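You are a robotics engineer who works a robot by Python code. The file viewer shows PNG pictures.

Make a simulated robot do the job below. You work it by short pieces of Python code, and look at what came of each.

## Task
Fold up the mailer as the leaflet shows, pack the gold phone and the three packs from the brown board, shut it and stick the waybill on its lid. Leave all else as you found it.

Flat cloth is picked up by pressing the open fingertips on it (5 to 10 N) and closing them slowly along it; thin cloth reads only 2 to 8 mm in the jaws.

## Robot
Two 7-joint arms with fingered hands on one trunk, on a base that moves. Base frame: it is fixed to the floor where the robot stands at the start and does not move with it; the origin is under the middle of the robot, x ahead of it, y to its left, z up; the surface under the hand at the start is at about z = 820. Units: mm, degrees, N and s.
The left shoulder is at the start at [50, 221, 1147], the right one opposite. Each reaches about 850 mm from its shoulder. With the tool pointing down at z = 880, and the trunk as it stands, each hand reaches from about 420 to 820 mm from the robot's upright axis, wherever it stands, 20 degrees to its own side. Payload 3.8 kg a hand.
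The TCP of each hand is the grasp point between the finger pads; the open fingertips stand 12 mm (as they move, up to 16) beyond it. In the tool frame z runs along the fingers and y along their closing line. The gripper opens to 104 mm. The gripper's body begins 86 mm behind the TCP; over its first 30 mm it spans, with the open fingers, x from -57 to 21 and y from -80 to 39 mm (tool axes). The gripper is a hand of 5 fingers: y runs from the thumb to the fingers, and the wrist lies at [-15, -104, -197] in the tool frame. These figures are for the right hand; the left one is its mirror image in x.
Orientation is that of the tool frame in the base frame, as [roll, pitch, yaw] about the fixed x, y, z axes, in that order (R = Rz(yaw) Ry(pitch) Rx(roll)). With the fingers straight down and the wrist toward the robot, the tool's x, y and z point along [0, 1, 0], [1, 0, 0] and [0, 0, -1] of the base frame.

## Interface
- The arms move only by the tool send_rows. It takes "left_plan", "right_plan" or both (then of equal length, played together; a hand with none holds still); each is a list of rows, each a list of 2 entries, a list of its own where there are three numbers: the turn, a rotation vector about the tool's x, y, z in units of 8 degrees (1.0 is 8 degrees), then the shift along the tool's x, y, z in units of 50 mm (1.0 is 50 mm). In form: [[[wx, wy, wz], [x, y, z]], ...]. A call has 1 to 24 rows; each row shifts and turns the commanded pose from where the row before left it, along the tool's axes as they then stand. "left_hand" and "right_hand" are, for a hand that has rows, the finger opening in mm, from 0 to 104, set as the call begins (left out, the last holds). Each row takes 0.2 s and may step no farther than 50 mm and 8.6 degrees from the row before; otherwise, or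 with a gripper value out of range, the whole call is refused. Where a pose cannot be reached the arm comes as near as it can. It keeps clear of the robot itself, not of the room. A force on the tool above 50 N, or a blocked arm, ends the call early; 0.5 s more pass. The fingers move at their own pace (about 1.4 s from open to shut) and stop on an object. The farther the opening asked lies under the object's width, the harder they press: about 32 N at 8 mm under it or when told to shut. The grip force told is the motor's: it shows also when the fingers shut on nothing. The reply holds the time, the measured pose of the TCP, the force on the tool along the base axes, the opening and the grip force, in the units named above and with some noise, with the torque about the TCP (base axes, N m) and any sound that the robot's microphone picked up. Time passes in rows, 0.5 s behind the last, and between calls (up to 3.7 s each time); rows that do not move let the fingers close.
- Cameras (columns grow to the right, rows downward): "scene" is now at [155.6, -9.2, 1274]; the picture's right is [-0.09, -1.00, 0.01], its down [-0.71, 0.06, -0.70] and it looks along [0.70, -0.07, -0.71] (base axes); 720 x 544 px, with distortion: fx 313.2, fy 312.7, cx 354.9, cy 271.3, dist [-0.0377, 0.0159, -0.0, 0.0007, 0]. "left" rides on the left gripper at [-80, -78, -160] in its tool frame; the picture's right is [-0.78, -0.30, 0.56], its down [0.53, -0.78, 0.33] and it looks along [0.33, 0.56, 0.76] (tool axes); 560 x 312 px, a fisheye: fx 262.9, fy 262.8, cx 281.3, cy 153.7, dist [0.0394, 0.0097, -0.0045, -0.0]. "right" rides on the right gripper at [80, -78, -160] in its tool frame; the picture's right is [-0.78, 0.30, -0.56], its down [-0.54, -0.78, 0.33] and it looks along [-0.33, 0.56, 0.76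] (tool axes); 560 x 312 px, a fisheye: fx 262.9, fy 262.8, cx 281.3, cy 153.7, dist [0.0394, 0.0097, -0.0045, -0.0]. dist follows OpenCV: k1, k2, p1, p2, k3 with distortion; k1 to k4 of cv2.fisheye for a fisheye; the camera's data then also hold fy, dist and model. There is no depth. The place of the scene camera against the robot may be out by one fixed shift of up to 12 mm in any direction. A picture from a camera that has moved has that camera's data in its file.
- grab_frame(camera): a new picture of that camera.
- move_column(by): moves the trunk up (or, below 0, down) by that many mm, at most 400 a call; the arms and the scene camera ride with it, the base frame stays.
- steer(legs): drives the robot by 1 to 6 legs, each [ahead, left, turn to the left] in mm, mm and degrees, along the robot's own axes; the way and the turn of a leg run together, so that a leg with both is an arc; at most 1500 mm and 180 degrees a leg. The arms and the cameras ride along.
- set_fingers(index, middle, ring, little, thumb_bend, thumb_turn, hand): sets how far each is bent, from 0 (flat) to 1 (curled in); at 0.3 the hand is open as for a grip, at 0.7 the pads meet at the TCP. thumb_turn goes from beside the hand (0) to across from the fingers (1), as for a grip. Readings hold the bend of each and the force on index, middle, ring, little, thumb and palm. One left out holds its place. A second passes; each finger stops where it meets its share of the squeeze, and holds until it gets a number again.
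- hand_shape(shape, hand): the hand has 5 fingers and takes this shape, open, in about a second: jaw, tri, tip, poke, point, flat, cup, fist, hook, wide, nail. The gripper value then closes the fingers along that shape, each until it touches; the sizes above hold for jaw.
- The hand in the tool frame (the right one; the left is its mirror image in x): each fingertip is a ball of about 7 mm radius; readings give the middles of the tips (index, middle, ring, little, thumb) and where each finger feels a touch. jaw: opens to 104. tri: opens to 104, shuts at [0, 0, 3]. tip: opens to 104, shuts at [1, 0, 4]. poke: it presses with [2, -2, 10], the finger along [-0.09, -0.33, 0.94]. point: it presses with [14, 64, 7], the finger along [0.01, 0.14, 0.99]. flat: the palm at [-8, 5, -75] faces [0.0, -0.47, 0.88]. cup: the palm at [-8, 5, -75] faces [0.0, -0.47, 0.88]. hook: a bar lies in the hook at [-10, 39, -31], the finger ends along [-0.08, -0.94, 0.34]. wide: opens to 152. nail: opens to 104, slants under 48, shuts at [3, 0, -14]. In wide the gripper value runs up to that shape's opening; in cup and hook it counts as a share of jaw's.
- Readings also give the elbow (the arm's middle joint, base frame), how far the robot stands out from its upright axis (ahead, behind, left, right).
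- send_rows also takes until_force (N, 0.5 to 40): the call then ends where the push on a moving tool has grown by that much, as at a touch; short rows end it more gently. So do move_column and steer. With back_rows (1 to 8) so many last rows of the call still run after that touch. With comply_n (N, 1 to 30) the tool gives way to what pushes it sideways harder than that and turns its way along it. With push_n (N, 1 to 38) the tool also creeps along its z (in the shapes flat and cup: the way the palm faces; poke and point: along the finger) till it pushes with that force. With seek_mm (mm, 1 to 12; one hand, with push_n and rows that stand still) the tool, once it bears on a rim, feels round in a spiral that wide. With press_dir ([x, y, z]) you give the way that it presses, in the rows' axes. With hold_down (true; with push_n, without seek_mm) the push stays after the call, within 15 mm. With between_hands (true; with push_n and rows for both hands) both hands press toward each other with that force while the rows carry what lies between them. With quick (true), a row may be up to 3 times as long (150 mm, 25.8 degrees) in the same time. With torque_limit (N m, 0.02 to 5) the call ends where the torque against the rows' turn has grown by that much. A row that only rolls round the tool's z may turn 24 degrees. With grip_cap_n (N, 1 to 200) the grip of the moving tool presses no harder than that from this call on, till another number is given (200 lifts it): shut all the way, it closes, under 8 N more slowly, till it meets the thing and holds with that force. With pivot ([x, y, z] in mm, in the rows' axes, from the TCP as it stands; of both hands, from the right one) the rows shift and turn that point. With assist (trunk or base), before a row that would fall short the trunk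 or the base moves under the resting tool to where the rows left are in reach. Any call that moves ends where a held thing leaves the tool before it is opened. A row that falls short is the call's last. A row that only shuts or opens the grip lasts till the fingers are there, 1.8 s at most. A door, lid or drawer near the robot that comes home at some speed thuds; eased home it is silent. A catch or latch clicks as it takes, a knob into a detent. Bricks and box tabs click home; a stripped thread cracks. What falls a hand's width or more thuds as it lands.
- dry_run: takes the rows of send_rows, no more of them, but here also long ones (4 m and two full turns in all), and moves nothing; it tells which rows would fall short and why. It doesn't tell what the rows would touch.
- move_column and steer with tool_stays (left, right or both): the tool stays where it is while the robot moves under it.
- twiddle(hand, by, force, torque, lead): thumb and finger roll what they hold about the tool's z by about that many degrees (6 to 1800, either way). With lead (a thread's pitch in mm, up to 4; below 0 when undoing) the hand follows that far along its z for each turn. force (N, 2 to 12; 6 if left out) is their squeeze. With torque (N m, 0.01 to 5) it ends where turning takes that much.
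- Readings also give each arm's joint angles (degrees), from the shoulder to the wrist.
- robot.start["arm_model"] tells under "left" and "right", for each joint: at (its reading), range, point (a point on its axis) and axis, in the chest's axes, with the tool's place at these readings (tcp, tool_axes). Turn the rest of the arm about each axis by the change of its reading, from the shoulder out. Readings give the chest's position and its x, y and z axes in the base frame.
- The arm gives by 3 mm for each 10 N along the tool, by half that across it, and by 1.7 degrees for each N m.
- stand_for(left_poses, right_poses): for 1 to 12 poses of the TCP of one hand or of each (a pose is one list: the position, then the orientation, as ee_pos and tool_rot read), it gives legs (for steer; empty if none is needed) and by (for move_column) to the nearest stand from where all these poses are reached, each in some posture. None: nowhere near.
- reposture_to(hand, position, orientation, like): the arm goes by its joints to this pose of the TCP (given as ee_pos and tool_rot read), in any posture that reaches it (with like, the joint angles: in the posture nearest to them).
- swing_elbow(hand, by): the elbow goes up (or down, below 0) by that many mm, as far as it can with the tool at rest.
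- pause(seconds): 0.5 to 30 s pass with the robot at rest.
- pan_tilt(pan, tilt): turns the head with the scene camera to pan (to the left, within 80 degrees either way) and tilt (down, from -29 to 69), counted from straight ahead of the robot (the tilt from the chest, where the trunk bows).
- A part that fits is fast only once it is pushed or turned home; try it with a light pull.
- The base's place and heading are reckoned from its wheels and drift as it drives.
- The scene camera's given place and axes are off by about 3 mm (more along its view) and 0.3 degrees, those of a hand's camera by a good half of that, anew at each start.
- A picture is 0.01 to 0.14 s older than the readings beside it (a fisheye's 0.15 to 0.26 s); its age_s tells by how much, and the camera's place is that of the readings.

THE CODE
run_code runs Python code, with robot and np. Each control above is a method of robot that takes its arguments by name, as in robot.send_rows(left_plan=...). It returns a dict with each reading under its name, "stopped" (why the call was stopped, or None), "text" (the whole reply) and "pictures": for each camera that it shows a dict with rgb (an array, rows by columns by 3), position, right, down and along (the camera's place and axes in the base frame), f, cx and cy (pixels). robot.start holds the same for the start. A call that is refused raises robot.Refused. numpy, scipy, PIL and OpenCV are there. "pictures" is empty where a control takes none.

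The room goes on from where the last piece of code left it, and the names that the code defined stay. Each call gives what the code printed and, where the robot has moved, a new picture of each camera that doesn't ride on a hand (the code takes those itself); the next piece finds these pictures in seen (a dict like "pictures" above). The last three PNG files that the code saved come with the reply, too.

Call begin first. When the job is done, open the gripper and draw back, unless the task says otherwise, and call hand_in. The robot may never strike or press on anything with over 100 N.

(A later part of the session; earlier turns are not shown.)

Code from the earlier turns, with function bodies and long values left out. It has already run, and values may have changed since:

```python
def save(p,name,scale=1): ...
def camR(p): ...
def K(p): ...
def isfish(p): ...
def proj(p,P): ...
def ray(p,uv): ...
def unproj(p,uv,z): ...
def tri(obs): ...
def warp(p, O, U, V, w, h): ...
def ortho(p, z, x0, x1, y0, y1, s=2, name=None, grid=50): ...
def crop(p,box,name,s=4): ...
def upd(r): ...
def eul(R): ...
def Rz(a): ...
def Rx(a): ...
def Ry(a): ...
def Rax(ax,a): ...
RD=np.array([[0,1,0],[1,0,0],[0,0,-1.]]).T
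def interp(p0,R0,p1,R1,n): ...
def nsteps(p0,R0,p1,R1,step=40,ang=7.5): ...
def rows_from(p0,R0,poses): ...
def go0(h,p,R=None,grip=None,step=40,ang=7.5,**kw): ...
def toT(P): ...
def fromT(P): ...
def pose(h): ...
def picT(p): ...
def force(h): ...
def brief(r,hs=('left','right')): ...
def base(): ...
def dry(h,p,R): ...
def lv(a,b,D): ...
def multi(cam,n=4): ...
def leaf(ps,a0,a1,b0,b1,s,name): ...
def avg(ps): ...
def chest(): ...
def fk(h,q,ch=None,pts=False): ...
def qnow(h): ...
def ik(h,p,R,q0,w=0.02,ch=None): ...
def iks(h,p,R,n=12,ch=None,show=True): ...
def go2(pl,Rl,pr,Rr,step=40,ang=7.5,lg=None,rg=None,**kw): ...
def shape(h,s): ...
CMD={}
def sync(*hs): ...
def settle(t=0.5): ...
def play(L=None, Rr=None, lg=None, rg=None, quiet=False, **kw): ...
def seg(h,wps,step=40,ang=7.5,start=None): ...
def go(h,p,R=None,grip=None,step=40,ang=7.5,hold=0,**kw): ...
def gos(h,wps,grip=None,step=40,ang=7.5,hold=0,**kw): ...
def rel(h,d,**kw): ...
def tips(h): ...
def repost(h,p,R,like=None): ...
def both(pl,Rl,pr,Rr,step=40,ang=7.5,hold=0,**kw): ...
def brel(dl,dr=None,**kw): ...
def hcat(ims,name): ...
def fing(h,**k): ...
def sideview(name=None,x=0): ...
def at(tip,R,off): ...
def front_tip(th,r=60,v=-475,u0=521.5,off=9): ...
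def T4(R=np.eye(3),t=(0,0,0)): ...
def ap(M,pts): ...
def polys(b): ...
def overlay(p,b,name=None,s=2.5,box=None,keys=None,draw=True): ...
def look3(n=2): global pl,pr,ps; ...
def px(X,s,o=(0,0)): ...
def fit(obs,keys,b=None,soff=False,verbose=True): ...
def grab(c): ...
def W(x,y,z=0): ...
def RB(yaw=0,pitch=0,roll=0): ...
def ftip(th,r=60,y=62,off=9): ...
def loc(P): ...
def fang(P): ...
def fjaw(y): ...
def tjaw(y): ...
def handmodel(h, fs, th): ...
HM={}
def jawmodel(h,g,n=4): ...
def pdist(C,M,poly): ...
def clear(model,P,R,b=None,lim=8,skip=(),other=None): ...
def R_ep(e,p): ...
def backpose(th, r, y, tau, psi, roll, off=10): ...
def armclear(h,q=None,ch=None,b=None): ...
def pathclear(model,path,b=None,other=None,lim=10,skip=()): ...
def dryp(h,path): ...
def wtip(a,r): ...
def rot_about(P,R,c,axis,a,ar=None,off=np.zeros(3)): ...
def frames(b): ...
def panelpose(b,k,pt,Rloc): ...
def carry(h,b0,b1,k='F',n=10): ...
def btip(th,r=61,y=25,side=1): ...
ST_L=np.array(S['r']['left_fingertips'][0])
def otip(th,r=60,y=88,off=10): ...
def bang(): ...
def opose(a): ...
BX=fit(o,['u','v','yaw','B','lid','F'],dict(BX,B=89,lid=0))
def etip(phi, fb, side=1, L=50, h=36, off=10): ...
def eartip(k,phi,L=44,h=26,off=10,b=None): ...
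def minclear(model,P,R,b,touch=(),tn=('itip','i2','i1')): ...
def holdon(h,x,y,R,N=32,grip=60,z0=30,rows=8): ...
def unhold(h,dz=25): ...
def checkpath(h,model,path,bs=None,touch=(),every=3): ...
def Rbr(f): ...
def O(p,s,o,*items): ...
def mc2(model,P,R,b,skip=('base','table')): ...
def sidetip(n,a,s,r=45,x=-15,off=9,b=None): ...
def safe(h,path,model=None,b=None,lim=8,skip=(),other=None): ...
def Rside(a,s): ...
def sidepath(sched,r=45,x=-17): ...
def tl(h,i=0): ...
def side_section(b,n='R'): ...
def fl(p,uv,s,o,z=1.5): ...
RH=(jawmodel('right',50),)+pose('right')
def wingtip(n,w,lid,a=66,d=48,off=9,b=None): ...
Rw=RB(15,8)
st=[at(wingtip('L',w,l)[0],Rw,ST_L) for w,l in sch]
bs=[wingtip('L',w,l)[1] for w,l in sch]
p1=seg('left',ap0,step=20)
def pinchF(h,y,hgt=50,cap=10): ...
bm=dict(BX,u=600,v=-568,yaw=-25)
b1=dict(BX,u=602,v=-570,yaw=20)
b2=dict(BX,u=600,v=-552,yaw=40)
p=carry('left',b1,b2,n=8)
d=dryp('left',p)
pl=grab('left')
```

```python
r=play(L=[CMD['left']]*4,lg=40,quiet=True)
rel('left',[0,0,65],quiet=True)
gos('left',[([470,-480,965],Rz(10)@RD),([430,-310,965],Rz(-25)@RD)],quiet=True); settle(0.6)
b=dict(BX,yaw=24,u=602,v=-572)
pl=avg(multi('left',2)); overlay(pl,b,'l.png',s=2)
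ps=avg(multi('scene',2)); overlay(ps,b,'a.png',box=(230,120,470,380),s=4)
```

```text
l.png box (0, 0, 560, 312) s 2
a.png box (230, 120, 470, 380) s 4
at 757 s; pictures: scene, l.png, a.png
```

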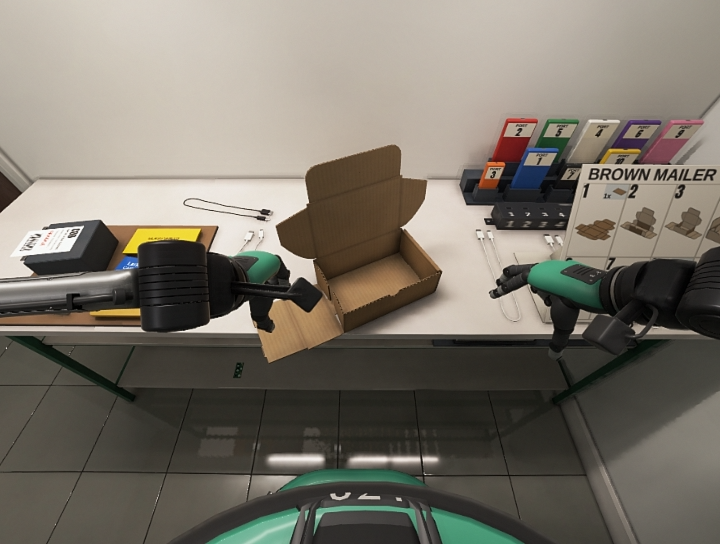

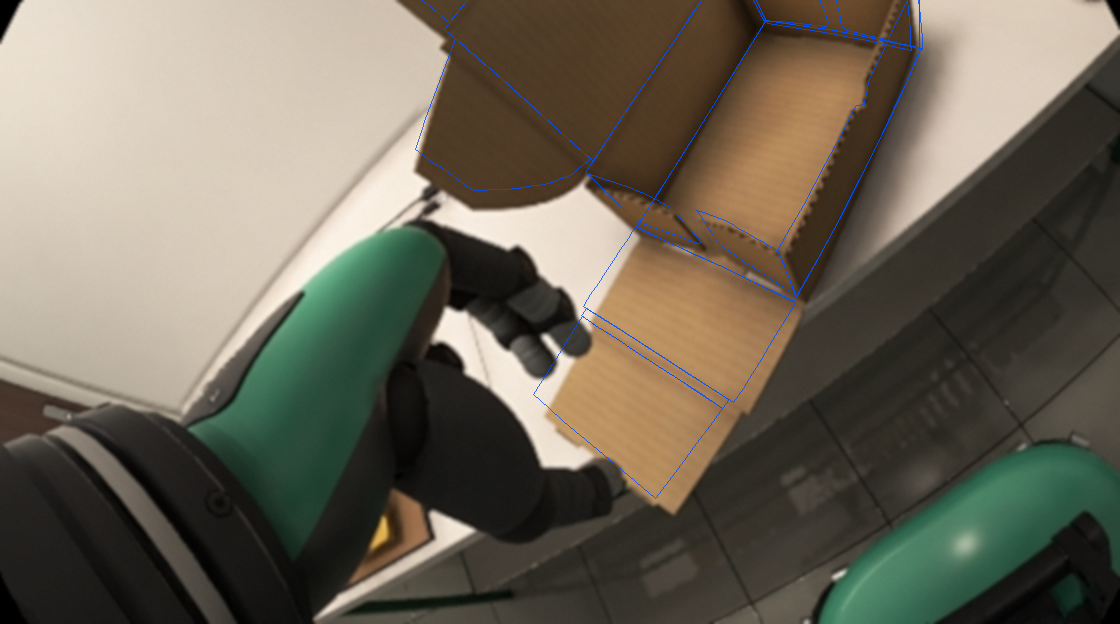

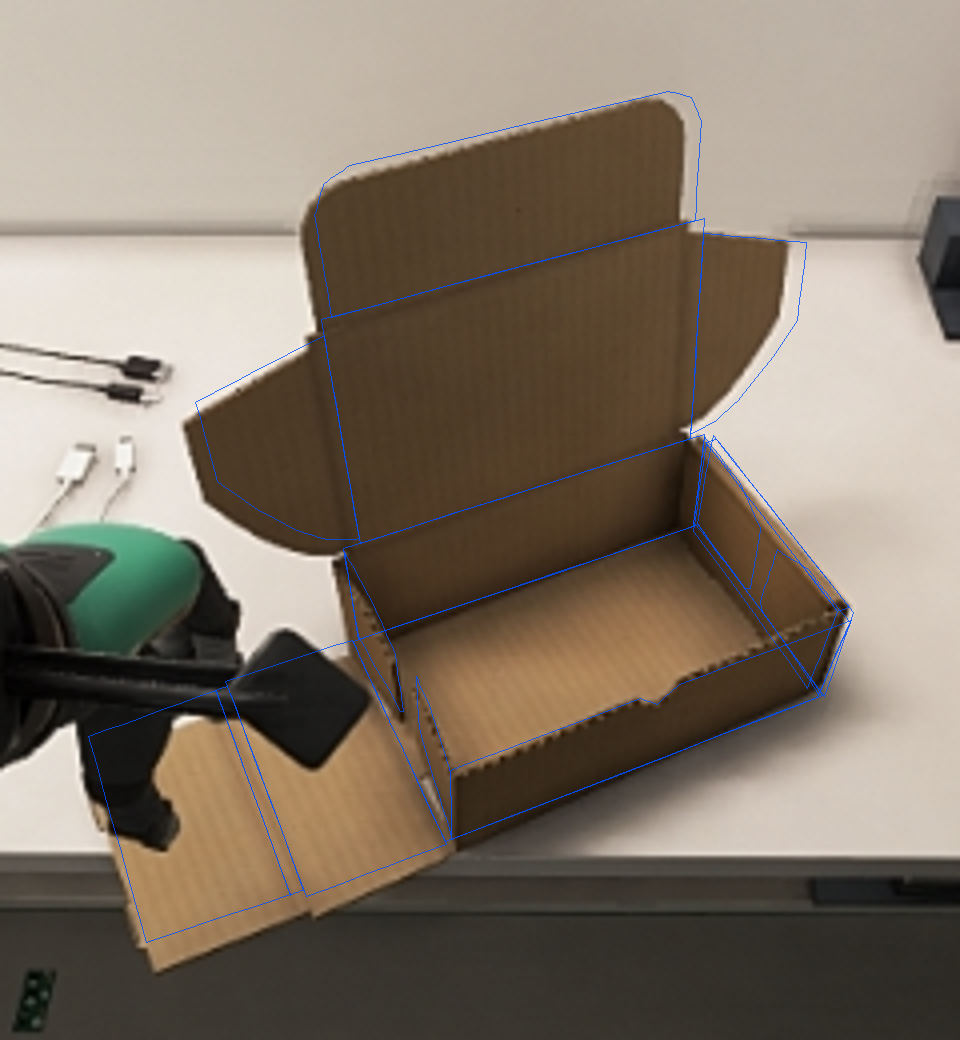

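```python
obs=O(ps,4,(230,120),('L3',(-61.3,68),(155,972)),('L',(-68,71),(315,918)),('base',(-68,107.5),(455,852)),('WL',(101,61),(183,426)),('WL',(56,61),(203,499)),('WR',(101,-61),(789,241)),('WR',(56,-61),(779,316)),('lid',(129.5,95.3),(306,337)),('F',(-59.5,0),(655,703)),('F',(-70.5,104.2),(455,774)))
obs+=O(pl,2,(0,0),('L3',(-61.3,68),(675,514)),('L3',(61.3,68),(546,416)),('L',(-68,71),(749,413)),('WL',(101,61),(415,171)),('WL',(56,61),(473,210)),('F',(-59.5,0),(864,108)))
b=fit(obs,['u','v','yaw','F','lid','WL'],dict(BX,yaw=26)); BX.update(b)
r=pinchF('right',-30,cap=14)
b2=dict(BX,u=597,v=-550,yaw=40)
p=carry('right',BX,b2,n=10); 
if safe('right',p):
    r=play(Rr=p); BX.update(b2)
r=play(Rr=[CMD['right']]*4,rg=40,quiet=True); rel('right',[0,0,65],quiet=True); settle(0.6)
pl=avg(multi('left',2)); overlay(pl,BX,'l.png',s=2)
pr=avg(multi('right',2)); overlay(pr,BX,'r.png',s=2)
ps=avg(multi('scene',2)); overlay(ps,BX,'a.png',box=(230,120,470,400),s=3.6)
```

```text
{'u': 599.11, 'v': -568.41, 'yaw': 27.42, 'F': 88.03, 'lid': -2.45, 'WL': -8.72} rms 0.76 max 2.2 
t 763.1 stopped: None
  right [ 550.8 -626.2  869.2] [-179.4    0.   117.1] F [-0.3 -0.2 -0.4] M [ 0.02 -0.03 -0.01] gap 0.0 gf 13.5 ff [7.3, 5.4, 0.0, 0.0, 12.7, 0.0]
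t 765.6 stopped: None
  right [ 562.7 -617.   870.7] [-179.7    0.   129.9] F [ 0.3 -0.1 -0.1] M [ 0.04  0.   -0.04] gap 0.0 gf 13.9 ff [8.4, 4.9, 0.0, 0.1, 13.1, 0.0]
l.png box (0, 0, 560, 312) s 2
r.png box (0, 0, 560, 312) s 2
a.png box (230, 120, 470, 400) s 3.6
at 769 s; pictures: scene, l.png, r.png, a.png
```

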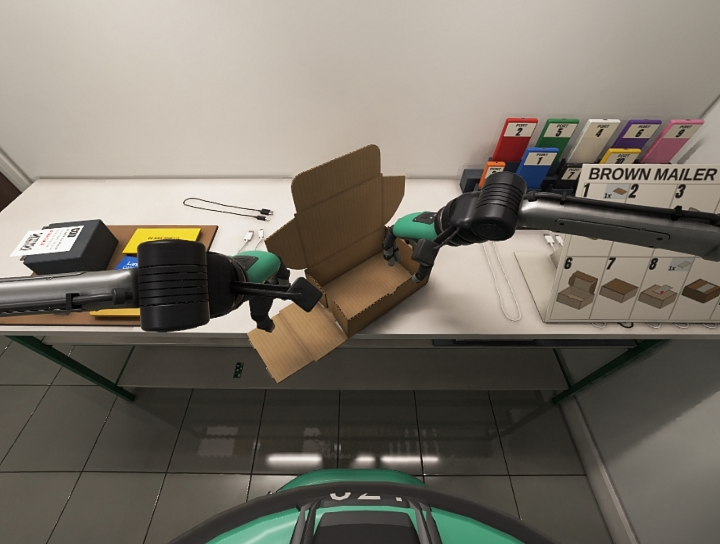

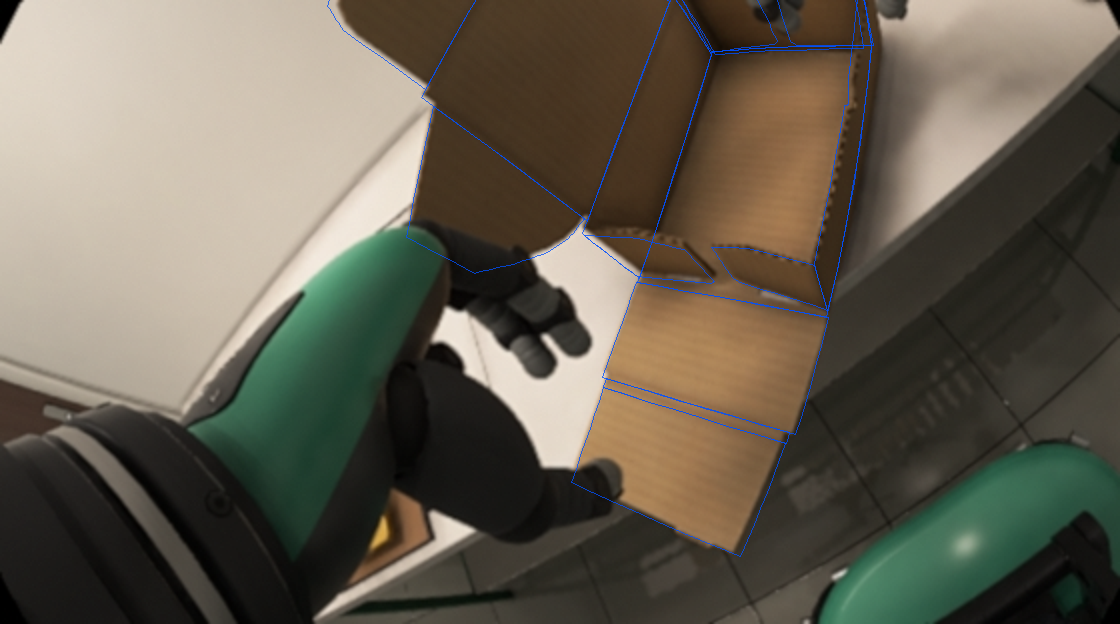

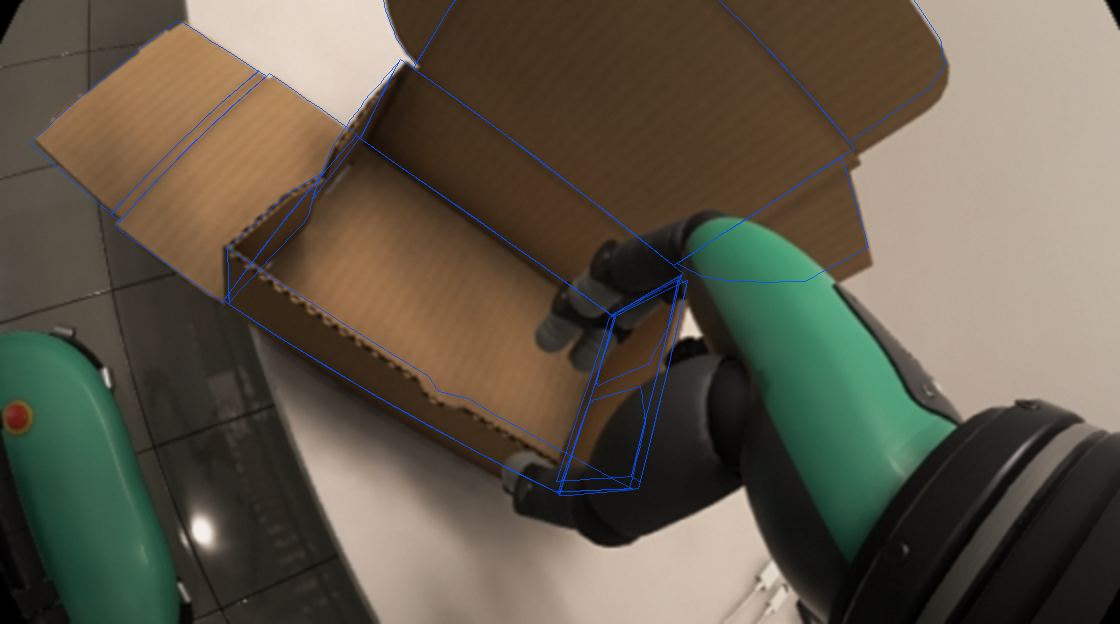

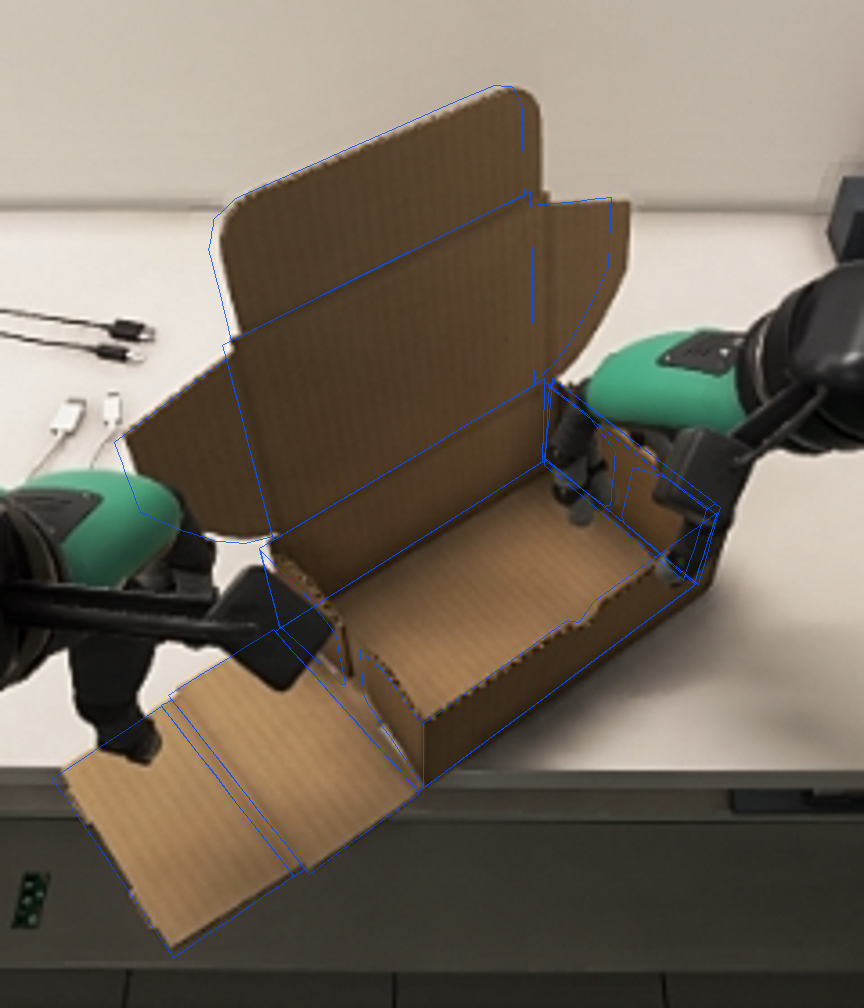

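```python
obs=O(ps,3.6,(230,120),('L3',(-61.3,68),(173,948)),('L3',(61.3,68),(62,773)),('L',(-68,71),(307,871)),('WL',(101,61),(125,438)),('WR',(101,-61),(630,202)),('WR',(56,-61),(628,268)),('lid',(129.5,-95.3),(548,191)),('lid',(129.5,95.3),(232,343)),('F',(-59.5,0),(586,622)),('F',(-70.5,104.2),(424,722)))
obs+=O(pl,2,(0,0),('L3',(-61.3,68),(736,552)),('L3',(61.3,68),(573,481)),('L',(-68,71),(794,433)),('lid',(129.5,95.3),(424,92)),('F',(-70.5,104.2),(815,263)))
obs+=O(pr,2,(0,0),('L3',(-61.3,68),(36,139)),('L3',(61.3,68),(187,22)),('WR',(101,-61),(873,264)),('lid',(129.5,-95.3),(861,163)),('F',(-59.5,0),(437,401)),('F',(-70.5,104.2),(227,248)))
b=fit(obs,['u','v','yaw','F','B','lid','WL'],dict(BX)); BX.update(b)
res=[]
m=jawmodel('right',50)
for yaw in(0,5,15,25):
    for x in(-6,0,6):
      for y in(-20,-28,-34):
        res.append((min(mc2(m,W(x,y,z),RB(yaw),BX) for z in(11,50,90)),yaw,x,y))
res.sort(key=lambda r:-r[0][0]); print(res[:8])
overlay(ps,BX,'a.png',box='auto')
```

```text
{'u': 594.96, 'v': -555.16, 'yaw': 38.18, 'F': 89.01, 'B': 88.37, 'lid': -6.39, 'WL': -7.57} rms 0.79 max 3.2 
[((13, 'B', 'i0'), 0, 0, -20), ((13, 'B', 'i0'), 0, 0, -28), ((12, 'R3', 'l0'), 0, 0, -34), ((10, 'B', 'l0'), 5, 0, -20), ((10, 'B', 'l0'), 5, 0, -28), ((10, 'B', 'l0'), 5, 0, -34), ((9, 'F', 't0'), 0, -6, -20), ((9, 'F', 't0'), 0, -6, -28)]
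a.png box (220, 118, 457, 408) s 3.448
at 769 s; pictures: a.png
```

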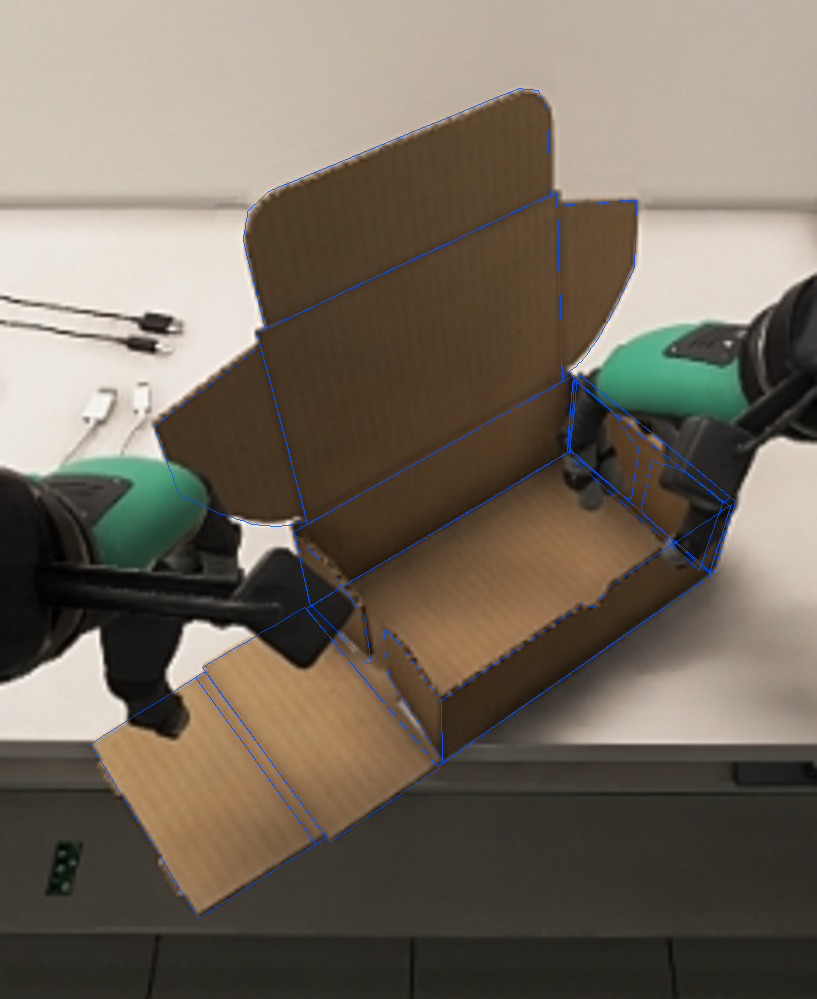

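```python
shape('right','jaw'); play(Rr=[CMD['right']]*4,rg=50,grip_cap_n=200,quiet=True)
go('right',W(0,-30,120),RB(1),quiet=True)
r=holdon('right',0,-30,RB(1),N=32,grip=50)
RH=(jawmodel('right',50),)+pose('right')
go('left',[410,-290,965],Rz(-40)@RD,quiet=True)
shape('left','point'); fing('left',index=0)
Rs=RB(-94,0,0)
wp=[at(W(-20,282,60),RB(-94,-8,0),ST_L),at(W(-20,282,25),RB(-94,-6,0),ST_L),at(W(-20,279,-42),Rs,ST_L),at(W(-20,230,-42),Rs,ST_L)]
p1=seg('left',wp,step=25)
checkpath('left',HM['left']['flat1'],p1)
print(pathclear(HM['left']['flat1'],p1,BX,lim=15), dryp('left',p1))
ps=grab('scene'); overlay(ps,BX,'a.png',box='auto')
```

```text
right jaw [0.31, 0.31, 0.35, 0.4, 0.34, 0.98] [[6.5, 57.1, 2.8], [-10.9, 58.4, 4.0], [-27.9, 51.3, 2.3], [-43.9, 49.3, -14.1], [-0.1, -58.9, 2.2]] None
t 777.3 stopped: None
  right [ 614.  -575.9  834.8] [179.9  -0.1 129.2] F [-1.9 -5.4 32.4] M [-0.2   0.47  0.  ] gap 50.0 gf 0.1 ff [8.2, 4.0, 0.0, 0.1, 21.0, 0.1]
left point [0.28, 0.98, 0.98, 0.96, 0.98, 0.59] [[-12.9, 61.0, 2.3], [8.8, -8.3, -55.5], [25.4, -10.4, -59.4], [37.9, -11.0, -62.0], [-18.3, 32.2, -26.1]] None
0 [-16. 229. 132.] [65, 71, -84, 144, 36, -70, 68] e 2 m 0 leaf 589 box 226 (38, 'WL', 'itip')
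3 [ -9. 294.  96.] [19, 88, -45, 144, 44, -47, 37] e 0 m 0 leaf 655 box 238 (74, 'WL', 'itip')
6 [ -3. 359.  60.] [18, 100, -53, 137, 68, -28, -2] e 0 m 7 leaf 711 box 261 (76, 'L3', 'i1')
9 [ -1. 380.  10.] [12, 96, -55, 129, 75, -22, -21] e 0 m 15 leaf 727 box 249 (44, 'L3', 'i1')
12 [ -1. 376. -48.] [8, 87, -57, 119, 80, -15, -34] e 0 m 25 leaf 727 box 216 (34, 'L3', 'i1')
15 [ -1. 326. -67.] [9, 75, -55, 115, 69, -21, -26] e 0 m 29 leaf 682 box 166 (8, 'L3', 'i0')
{'L3': (15, 'i0', 8)} left hand would fall short: row 1, 2, 3, 4, 5, 6, 7, 8 (row 1: joint 4 at its end (1 is at the shoulder); short by 13.0 mm and 3.0 degrees; another posture of the arm reaches the last pose; with assist the robot looks for a place from which the rows are in reach)
a.png box (221, 118, 457, 407) s 3.46
at 782 s; pictures: scene, a.png
```

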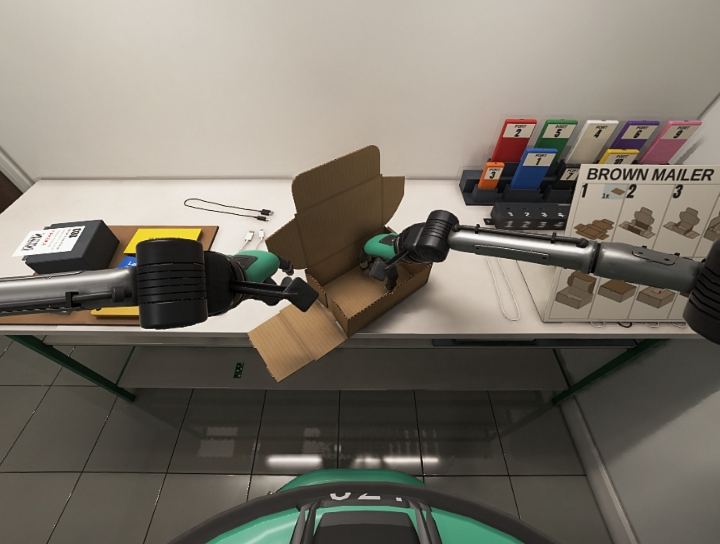

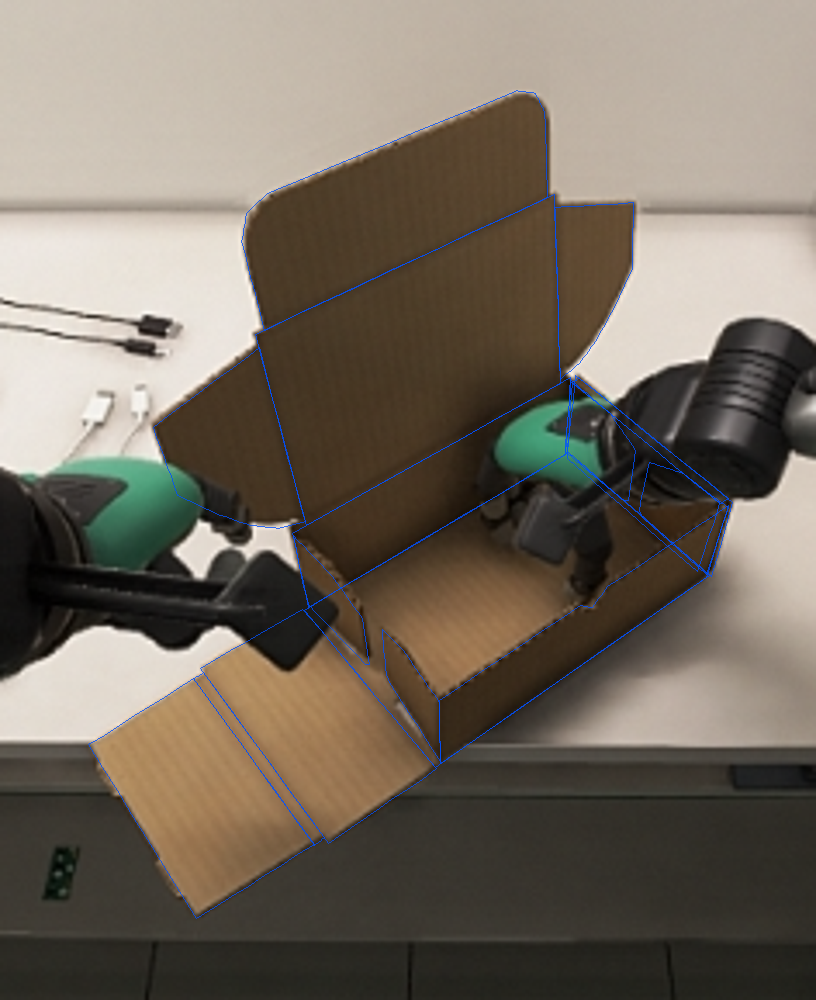

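```python
print(chest())
for dz,dv in((0,0),(50,0),(0,-50),(40,-40)):
  ch=(chest()[0]+np.array([0,dv,dz]),chest()[1])
  for yaw in(-94,-104):
    out=[]; q=qnow('left')
    for a,s,pit in((-12,0,0),(20,5,-4),(40,8,-8),(60,12,-8),(90,12,-8),(91,60,-14),(91,115,-21)):
        tip,b=sidetip('L',a,s,r=45); P,R=at(tip,RB(yaw,pit,0),ST_L); q,e,m=ik('left',P,R,q,ch=ch); out.append((round(m),int(q[3]),int(q[5])))
    print(dz,dv,yaw,out, ik('right',*pose('right'),qnow('right'),ch=ch)[1:])
```

```text
(array([  78.47, -533.52, 1245.8 ]), array([[ 1.  , -0.  ,  0.05],
       [ 0.  ,  1.  ,  0.  ],
       [-0.05,  0.  ,  1.  ]]))
0 0 -94 [(29, 115, -18), (16, 127, -31), (12, 131, -46), (13, 131, -54), (19, 125, -60), (27, 116, -66), (36, 108, -70)] (np.float64(0.0027016535218600947), np.float64(55.41798779450433))
0 0 -104 [(35, 109, -25), (22, 121, -38), (18, 125, -51), (19, 125, -57), (25, 119, -61), (33, 111, -66), (40, 103, -70)] (np.float64(0.0027016535218600947), np.float64(55.41798779450433))
50 0 -94 [(38, 105, -14), (23, 120, -29), (18, 126, -43), (17, 126, -50), (23, 121, -57), (31, 112, -64), (40, 103, -67)] (np.float64(0.0012606045713263127), np.float64(53.69875583411224))
50 0 -104 [(44, 99, -22), (29, 114, -35), (24, 120, -47), (23, 120, -53), (29, 115, -58), (37, 107, -64), (45, 99, -67)] (np.float64(0.0012606045713263127), np.float64(53.69875583411224))
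0 -50 -94 [(33, 111, -18), (20, 123, -25), (15, 128, -38), (15, 129, -49), (19, 124, -59), (26, 117, -65), (34, 110, -69)] (np.float64(0.002596343856162516), np.float64(50.24340792600735))
0 -50 -104 [(39, 104, -27), (26, 117, -35), (21, 122, -46), (21, 122, -55), (26, 118, -62), (32, 111, -66), (39, 105, -69)] (np.float64(0.002596343856162516), np.float64(50.24340792600735))
40 -40 -94 [(39, 104, -13), (25, 119, -25), (19, 125, -38), (18, 126, -47), (22, 121, -56), (29, 114, -63), (38, 106, -67)] (np.float64(0.010074081105152673), np.float64(49.661648387673004))
40 -40 -104 [(45, 98, -24), (31, 113, -34), (25, 119, -45), (24, 120, -52), (28, 115, -59), (35, 108, -63), (42, 101, -67)] (np.float64(0.010074081105152673), np.float64(49.661648387673004))
at 782 s; pictures: none, as the robot has not moved
```

```python
Rs=RB(-97,0,0)
print(loc(tips('left')[0]))
wp=[at(W(0,185,55),RB(-95,-8,0),ST_L),at(W(-10,283,28),RB(-99,-6,0),ST_L),at(W(-20,280,-42),Rs,ST_L),at(W(-20,230,-42),Rs,ST_L)]
p1=seg('left',wp,step=25)
print(pathclear(HM['left']['flat1'],p1,BX,lim=20))
def RsideL(a,s): return RB(-97+3*np.clip((a-50)/40,0,1),-8*np.clip(a/40,0,1)-17*max(0,s-20)/120,0)
def sidepathL(sched,r=45,x=-17): return [at(sidetip('L',a,s,r=r,x=x)[0],RsideL(a,s),ST_L) for a,s in sched]
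if safe('left',p1,HM['left']['flat1'],other=RH,lim=2):
    r=play(L=p1); settle(0.5); print(loc(tips('left')[0]).round(1),qnow('left'))
    st=sidepathL([(a,12*min(1,max(a,0)/50)) for a in np.linspace(-12,50,14)],r=43)
    if safe('left',st):
        r=play(L=st+[st[-1]]); settle(0.5); print(loc(tips('left')[0]).round(1),qnow('left'),force('right'))
        b=sidetip('L',50,10)[1]
        ps=grab('scene'); overlay(ps,b,'a.png',box='auto')
```

```text
[ 27.96 151.28 147.93]
{'L3': (17, 'i0', 7)}
t 786.4 stopped: None
  left [ 395.5 -297.4  756.1] [-179.9    0.    31.5] F [ 0.2  0.3 -0.4] M [0.01 0.   0.  ] gap 41.7 gf 0.1 ff [0.1, 0.0, 0.0, 0.0, 0.0, 0.0]
[-17.1 239.4 -52.2] [  63.3   76.6 -113.5  113.6   74.2  -11.4  -23.5]
t 791.1 stopped: None
  left [ 424.8 -329.8  903.6] [-171.5   -0.3   31.7] F [-0.4  0.6 -0.7] M [ 0.03 -0.01 -0.02] gap 47.0 gf 0.5 ff [0.8, 0.0, 0.0, 0.1, 0.0, 0.0]
[-15.8 185.6  91. ] [ 76.5  81.1 -98.7 131.   74.6 -44.7  -7.6] [-1.94 -2.04 31.5 ]
a.png box (236, 120, 457, 365) s 4.082
at 792 s; pictures: scene, a.png
```

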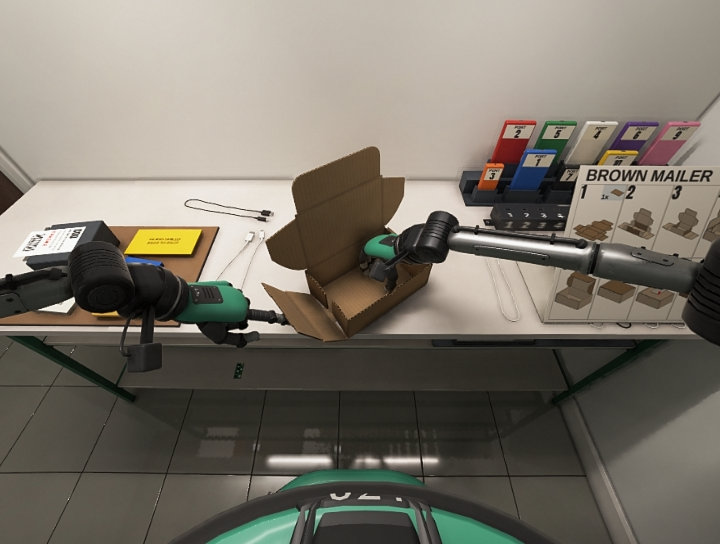

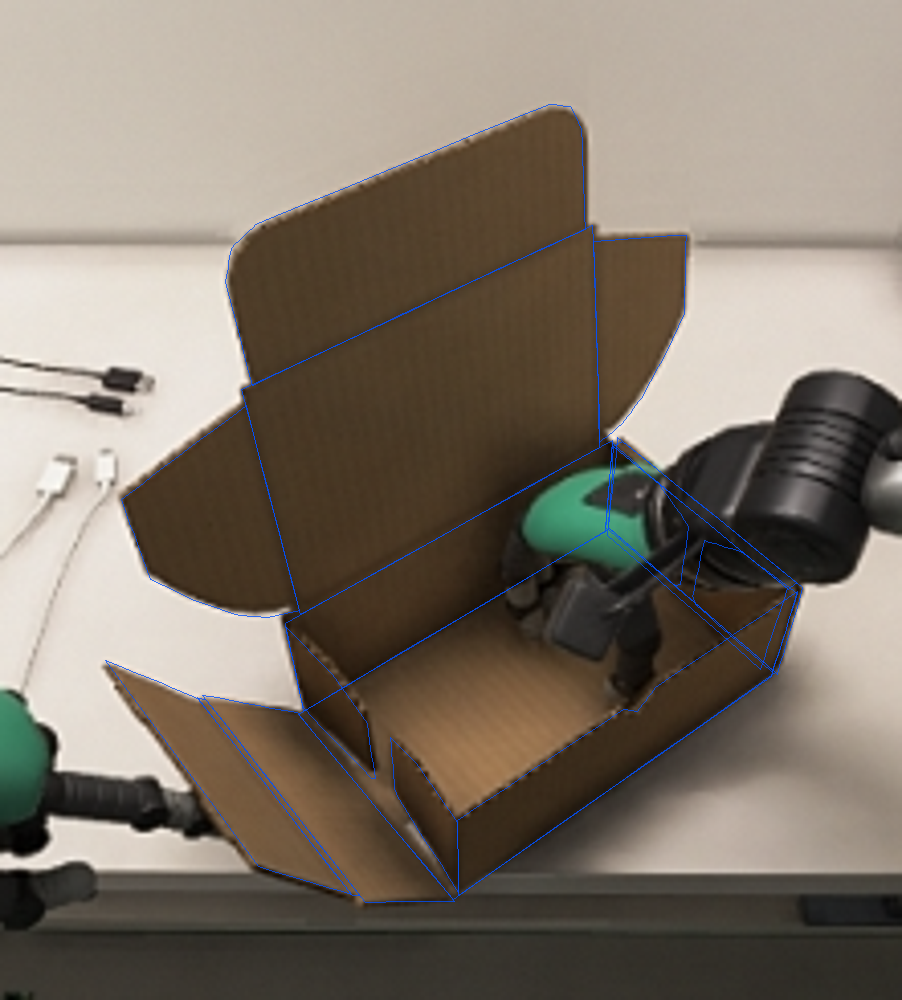

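```python
st=sidepathL([(a,12) for a in np.linspace(55,90,8)]+[(91,s) for s in (22,32,42,52)],r=47)
print(pathclear(HM['left']['flat1'],st,None,other=RH,lim=15),tl('left'))
if safe('left',st):
    r=play(L=st+[st[-1]]); settle(0.5); print(loc(tips('left')[0]).round(1),loc(st[-1][0]+st[-1][1]@ST_L).round(1),force('right'))
    b=sidetip('L',91,52)[1]
    pr=grab('right'); overlay(pr,b,'r.png',s=2)
    ps=grab('scene'); overlay(ps,b,'a.png',box='auto')
```

```text
{} [-10.6  95.9 -24.4]
t 795.0 stopped: None
  left [ 490.5 -421.1  931.3] [-167.3    0.    34.3] F [-1.3  0.8  0.9] M [-0.04 -0.08 -0.08] gap 53.7 gf 0.7 ff [1.5, 0.0, 0.1, 0.0, 0.0, 0.1]
[-19.   71.6 113.6] [-17.   71.2 112.3] [-1.02 -2.26 30.8 ]
r.png box (0, 0, 560, 312) s 2
a.png box (239, 116, 457, 363) s 4.049
at 796 s; pictures: scene, r.png, a.png
```

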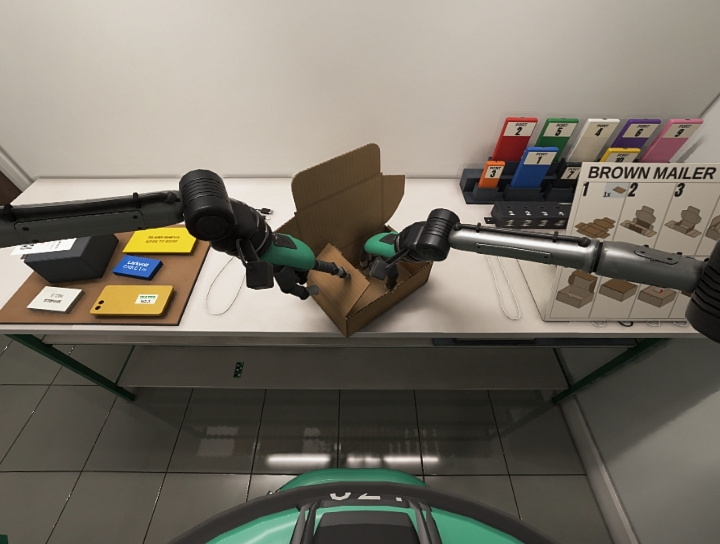

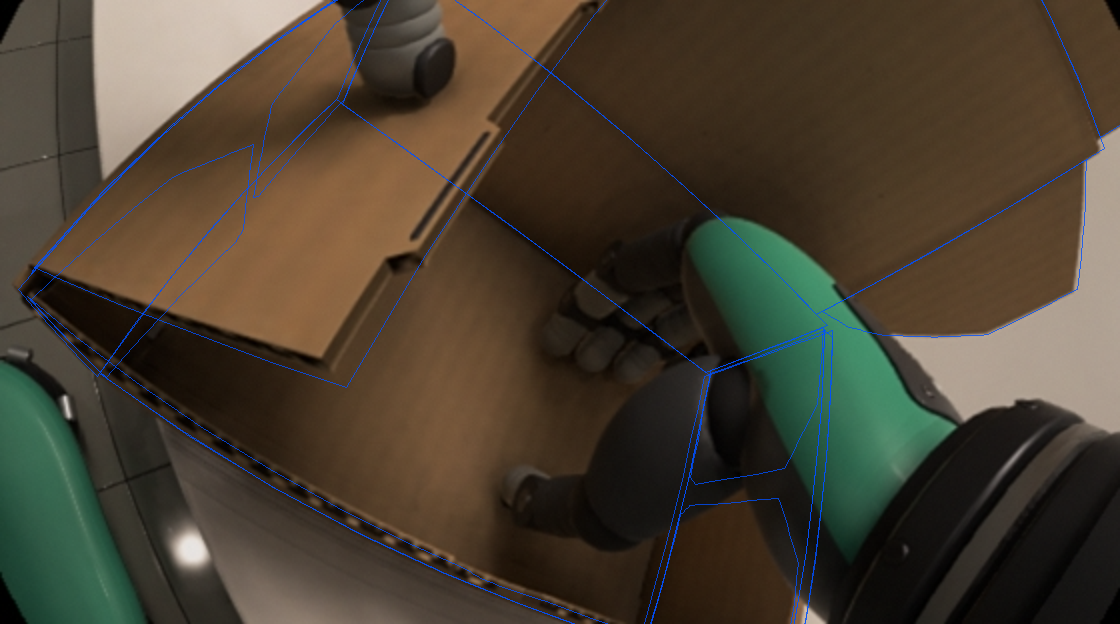

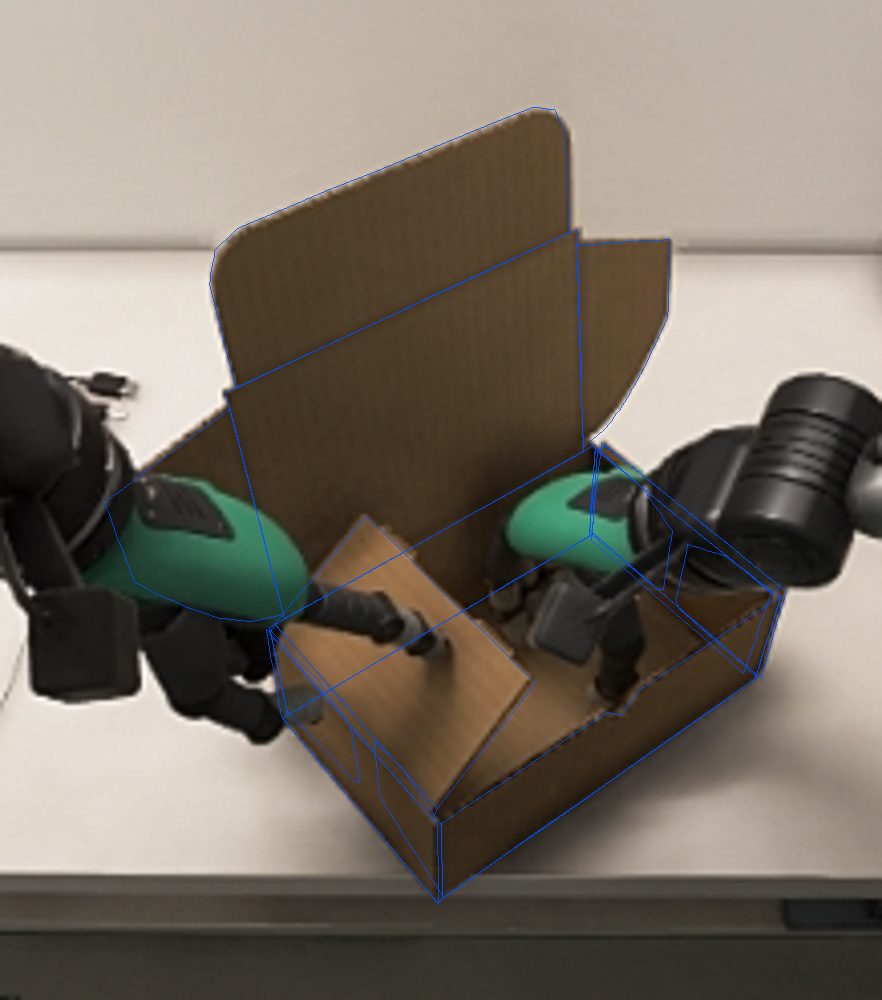

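```python
st=[at(sidetip('L',91,s,r=r_,x=-14)[0],RsideL(91,s),ST_L) for s,r_ in zip(np.linspace(60,115,8),np.linspace(48,53,8))]
if safe('left',st):
    r=play(L=st+[st[-1]]); settle(0.5); print([loc(t).round(0) for t in tips('left')[[0,4]]],force('right'))
    b=sidetip('L',89,117)[1]
    pr=grab('right'); overlay(pr,b,'r.png',s=2)
    if r['left_finger forces'][0]<4:
        r=fing('left',thumb_bend=0.35,thumb_turn=1); print(r['left_bend'],r['stopped'])
        r=fing('left',index=0.14); print(r['left_bend'],tl('left').round(1),loc(tips('left')[0]).round(1),r['left_finger forces'])
        go('left',*at(W(-12,59,53),RB(-92,-16),tl('left')),step=6,hold=1,quiet=True)
        r=fing('left',index=0.29); print(r['left_bend'],tl('left').round(1),loc(tips('left')[0]).round(1),r['left_finger forces'])
    pr=grab('right'); overlay(pr,sidetip('L',87,125)[1],'r2.png',s=2)
```

```text
t 797.8 stopped: None
  left [ 506.6 -436.   894.4] [-158.7    0.1   34.4] F [-1.1 -0.2  1.8] M [-0.14 -0.11  0.01] gap 49.0 gf 0.7 ff [1.9, 0.1, 0.0, 0.0, 0.0, 0.0]
[array([-13.,  51.,  59.]), array([-15., 109.,  85.])] [-1.53 -2.32 31.3 ]
r.png box (0, 0, 560, 312) s 2
[0.0, 1.0, 1.0, 0.99, 0.35, 0.95] None
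[0.03, 1.0, 1.0, 0.99, 0.35, 0.97] [-10.8  91.5 -18.7] [-13.1  55.9  55.5] [1.8, 0.0, 0.1, 0.0, 0.1, 0.0]
[0.05, 1.0, 1.0, 0.99, 0.35, 0.97] [-10.9  90.7 -16.5] [-11.   59.9  51.3] [2.4, 0.0, 0.1, 0.1, 0.1, 0.0]
r2.png box (0, 0, 560, 312) s 2
at 803 s; pictures: scene, r.png, r2.png
```

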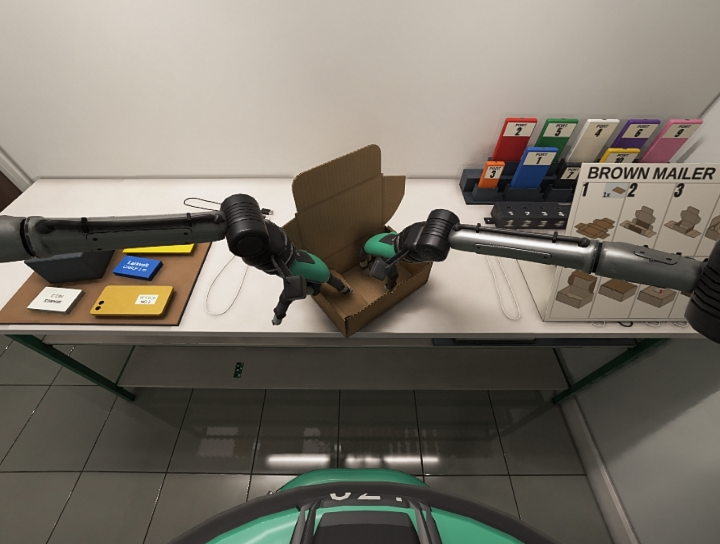

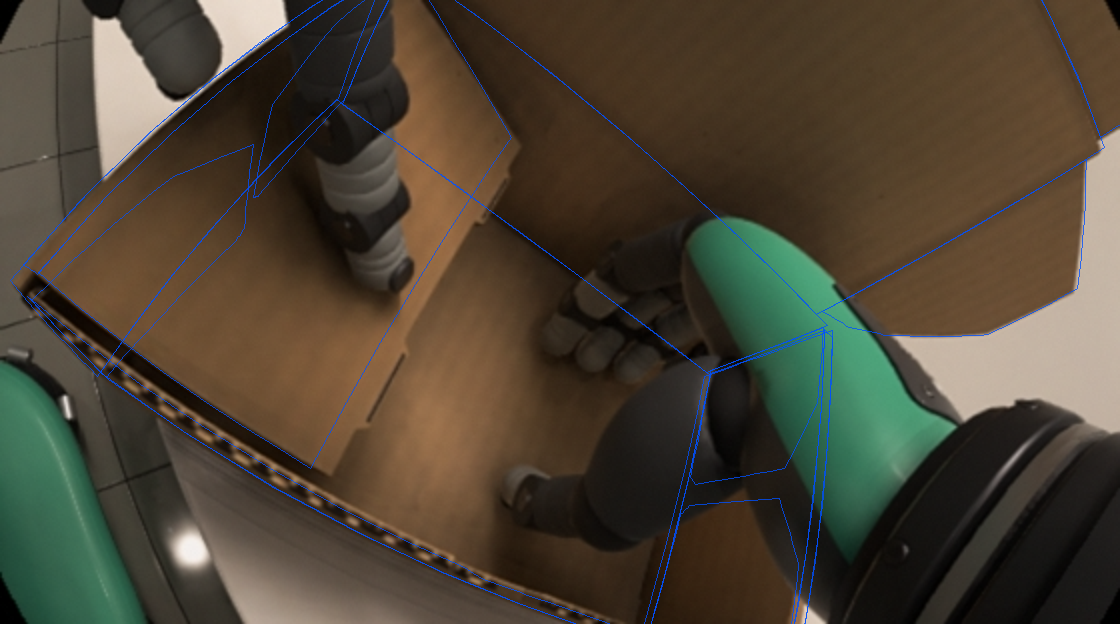

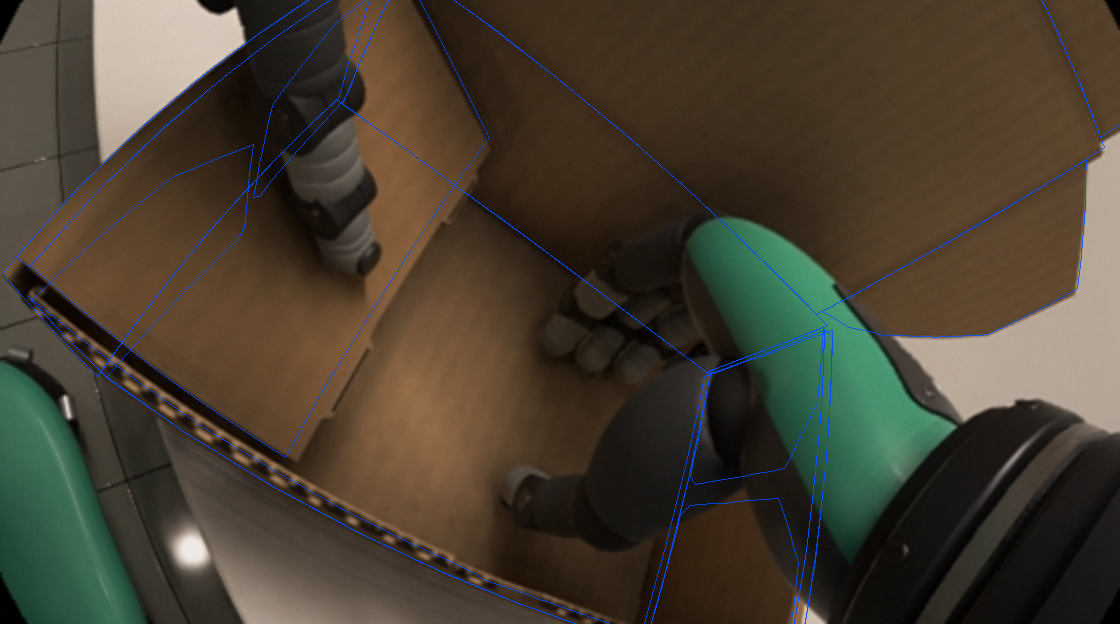

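```python
def lv(d): return W(*d)-W(0,0,0)
pit=-16
for i in range(5):
    pit=min(pit+2,-6)
    P,R=CMD['left']; tp=P+R@tl('left')+lv((0,-6,4))
    go('left',*at(tp,RB(-91,pit),tl('left')),step=8,quiet=True)
    r=fing('left',index=0.3); print(r['left_bend'][0],tl('left').round(1),loc(tips('left')[0]).round(1),r['left_finger forces'][:2])
    if r['left_bend'][0]>0.19: break
pr=grab('right'); overlay(pr,sidetip('L',87,125)[1],'r2.png',s=2); print(loc(pose('left')[0]))
```

```text
0.08 [ -7.5  87.  -14.1] [-9.5 57.2 54. ] [1.8, 0.1]
0.12 [ -6.8  82.2 -10. ] [-7.7 58.7 53. ] [1.8, 0.1]
0.16 [-7.2 78.9 -8.5] [-8.8 55.6 56.8] [1.3, 0.1]
0.19 [-6.  74.9 -4.7] [-6.8 55.2 58.2] [1.1, 0.0]
0.21 [-6.3 71.8 -2.9] [-5.4 51.9 61.8] [1.2, 0.0]
r2.png box (0, 0, 560, 312) s 2
[  1.86 123.46  66.7 ]
at 811 s; pictures: scene, r2.png
```

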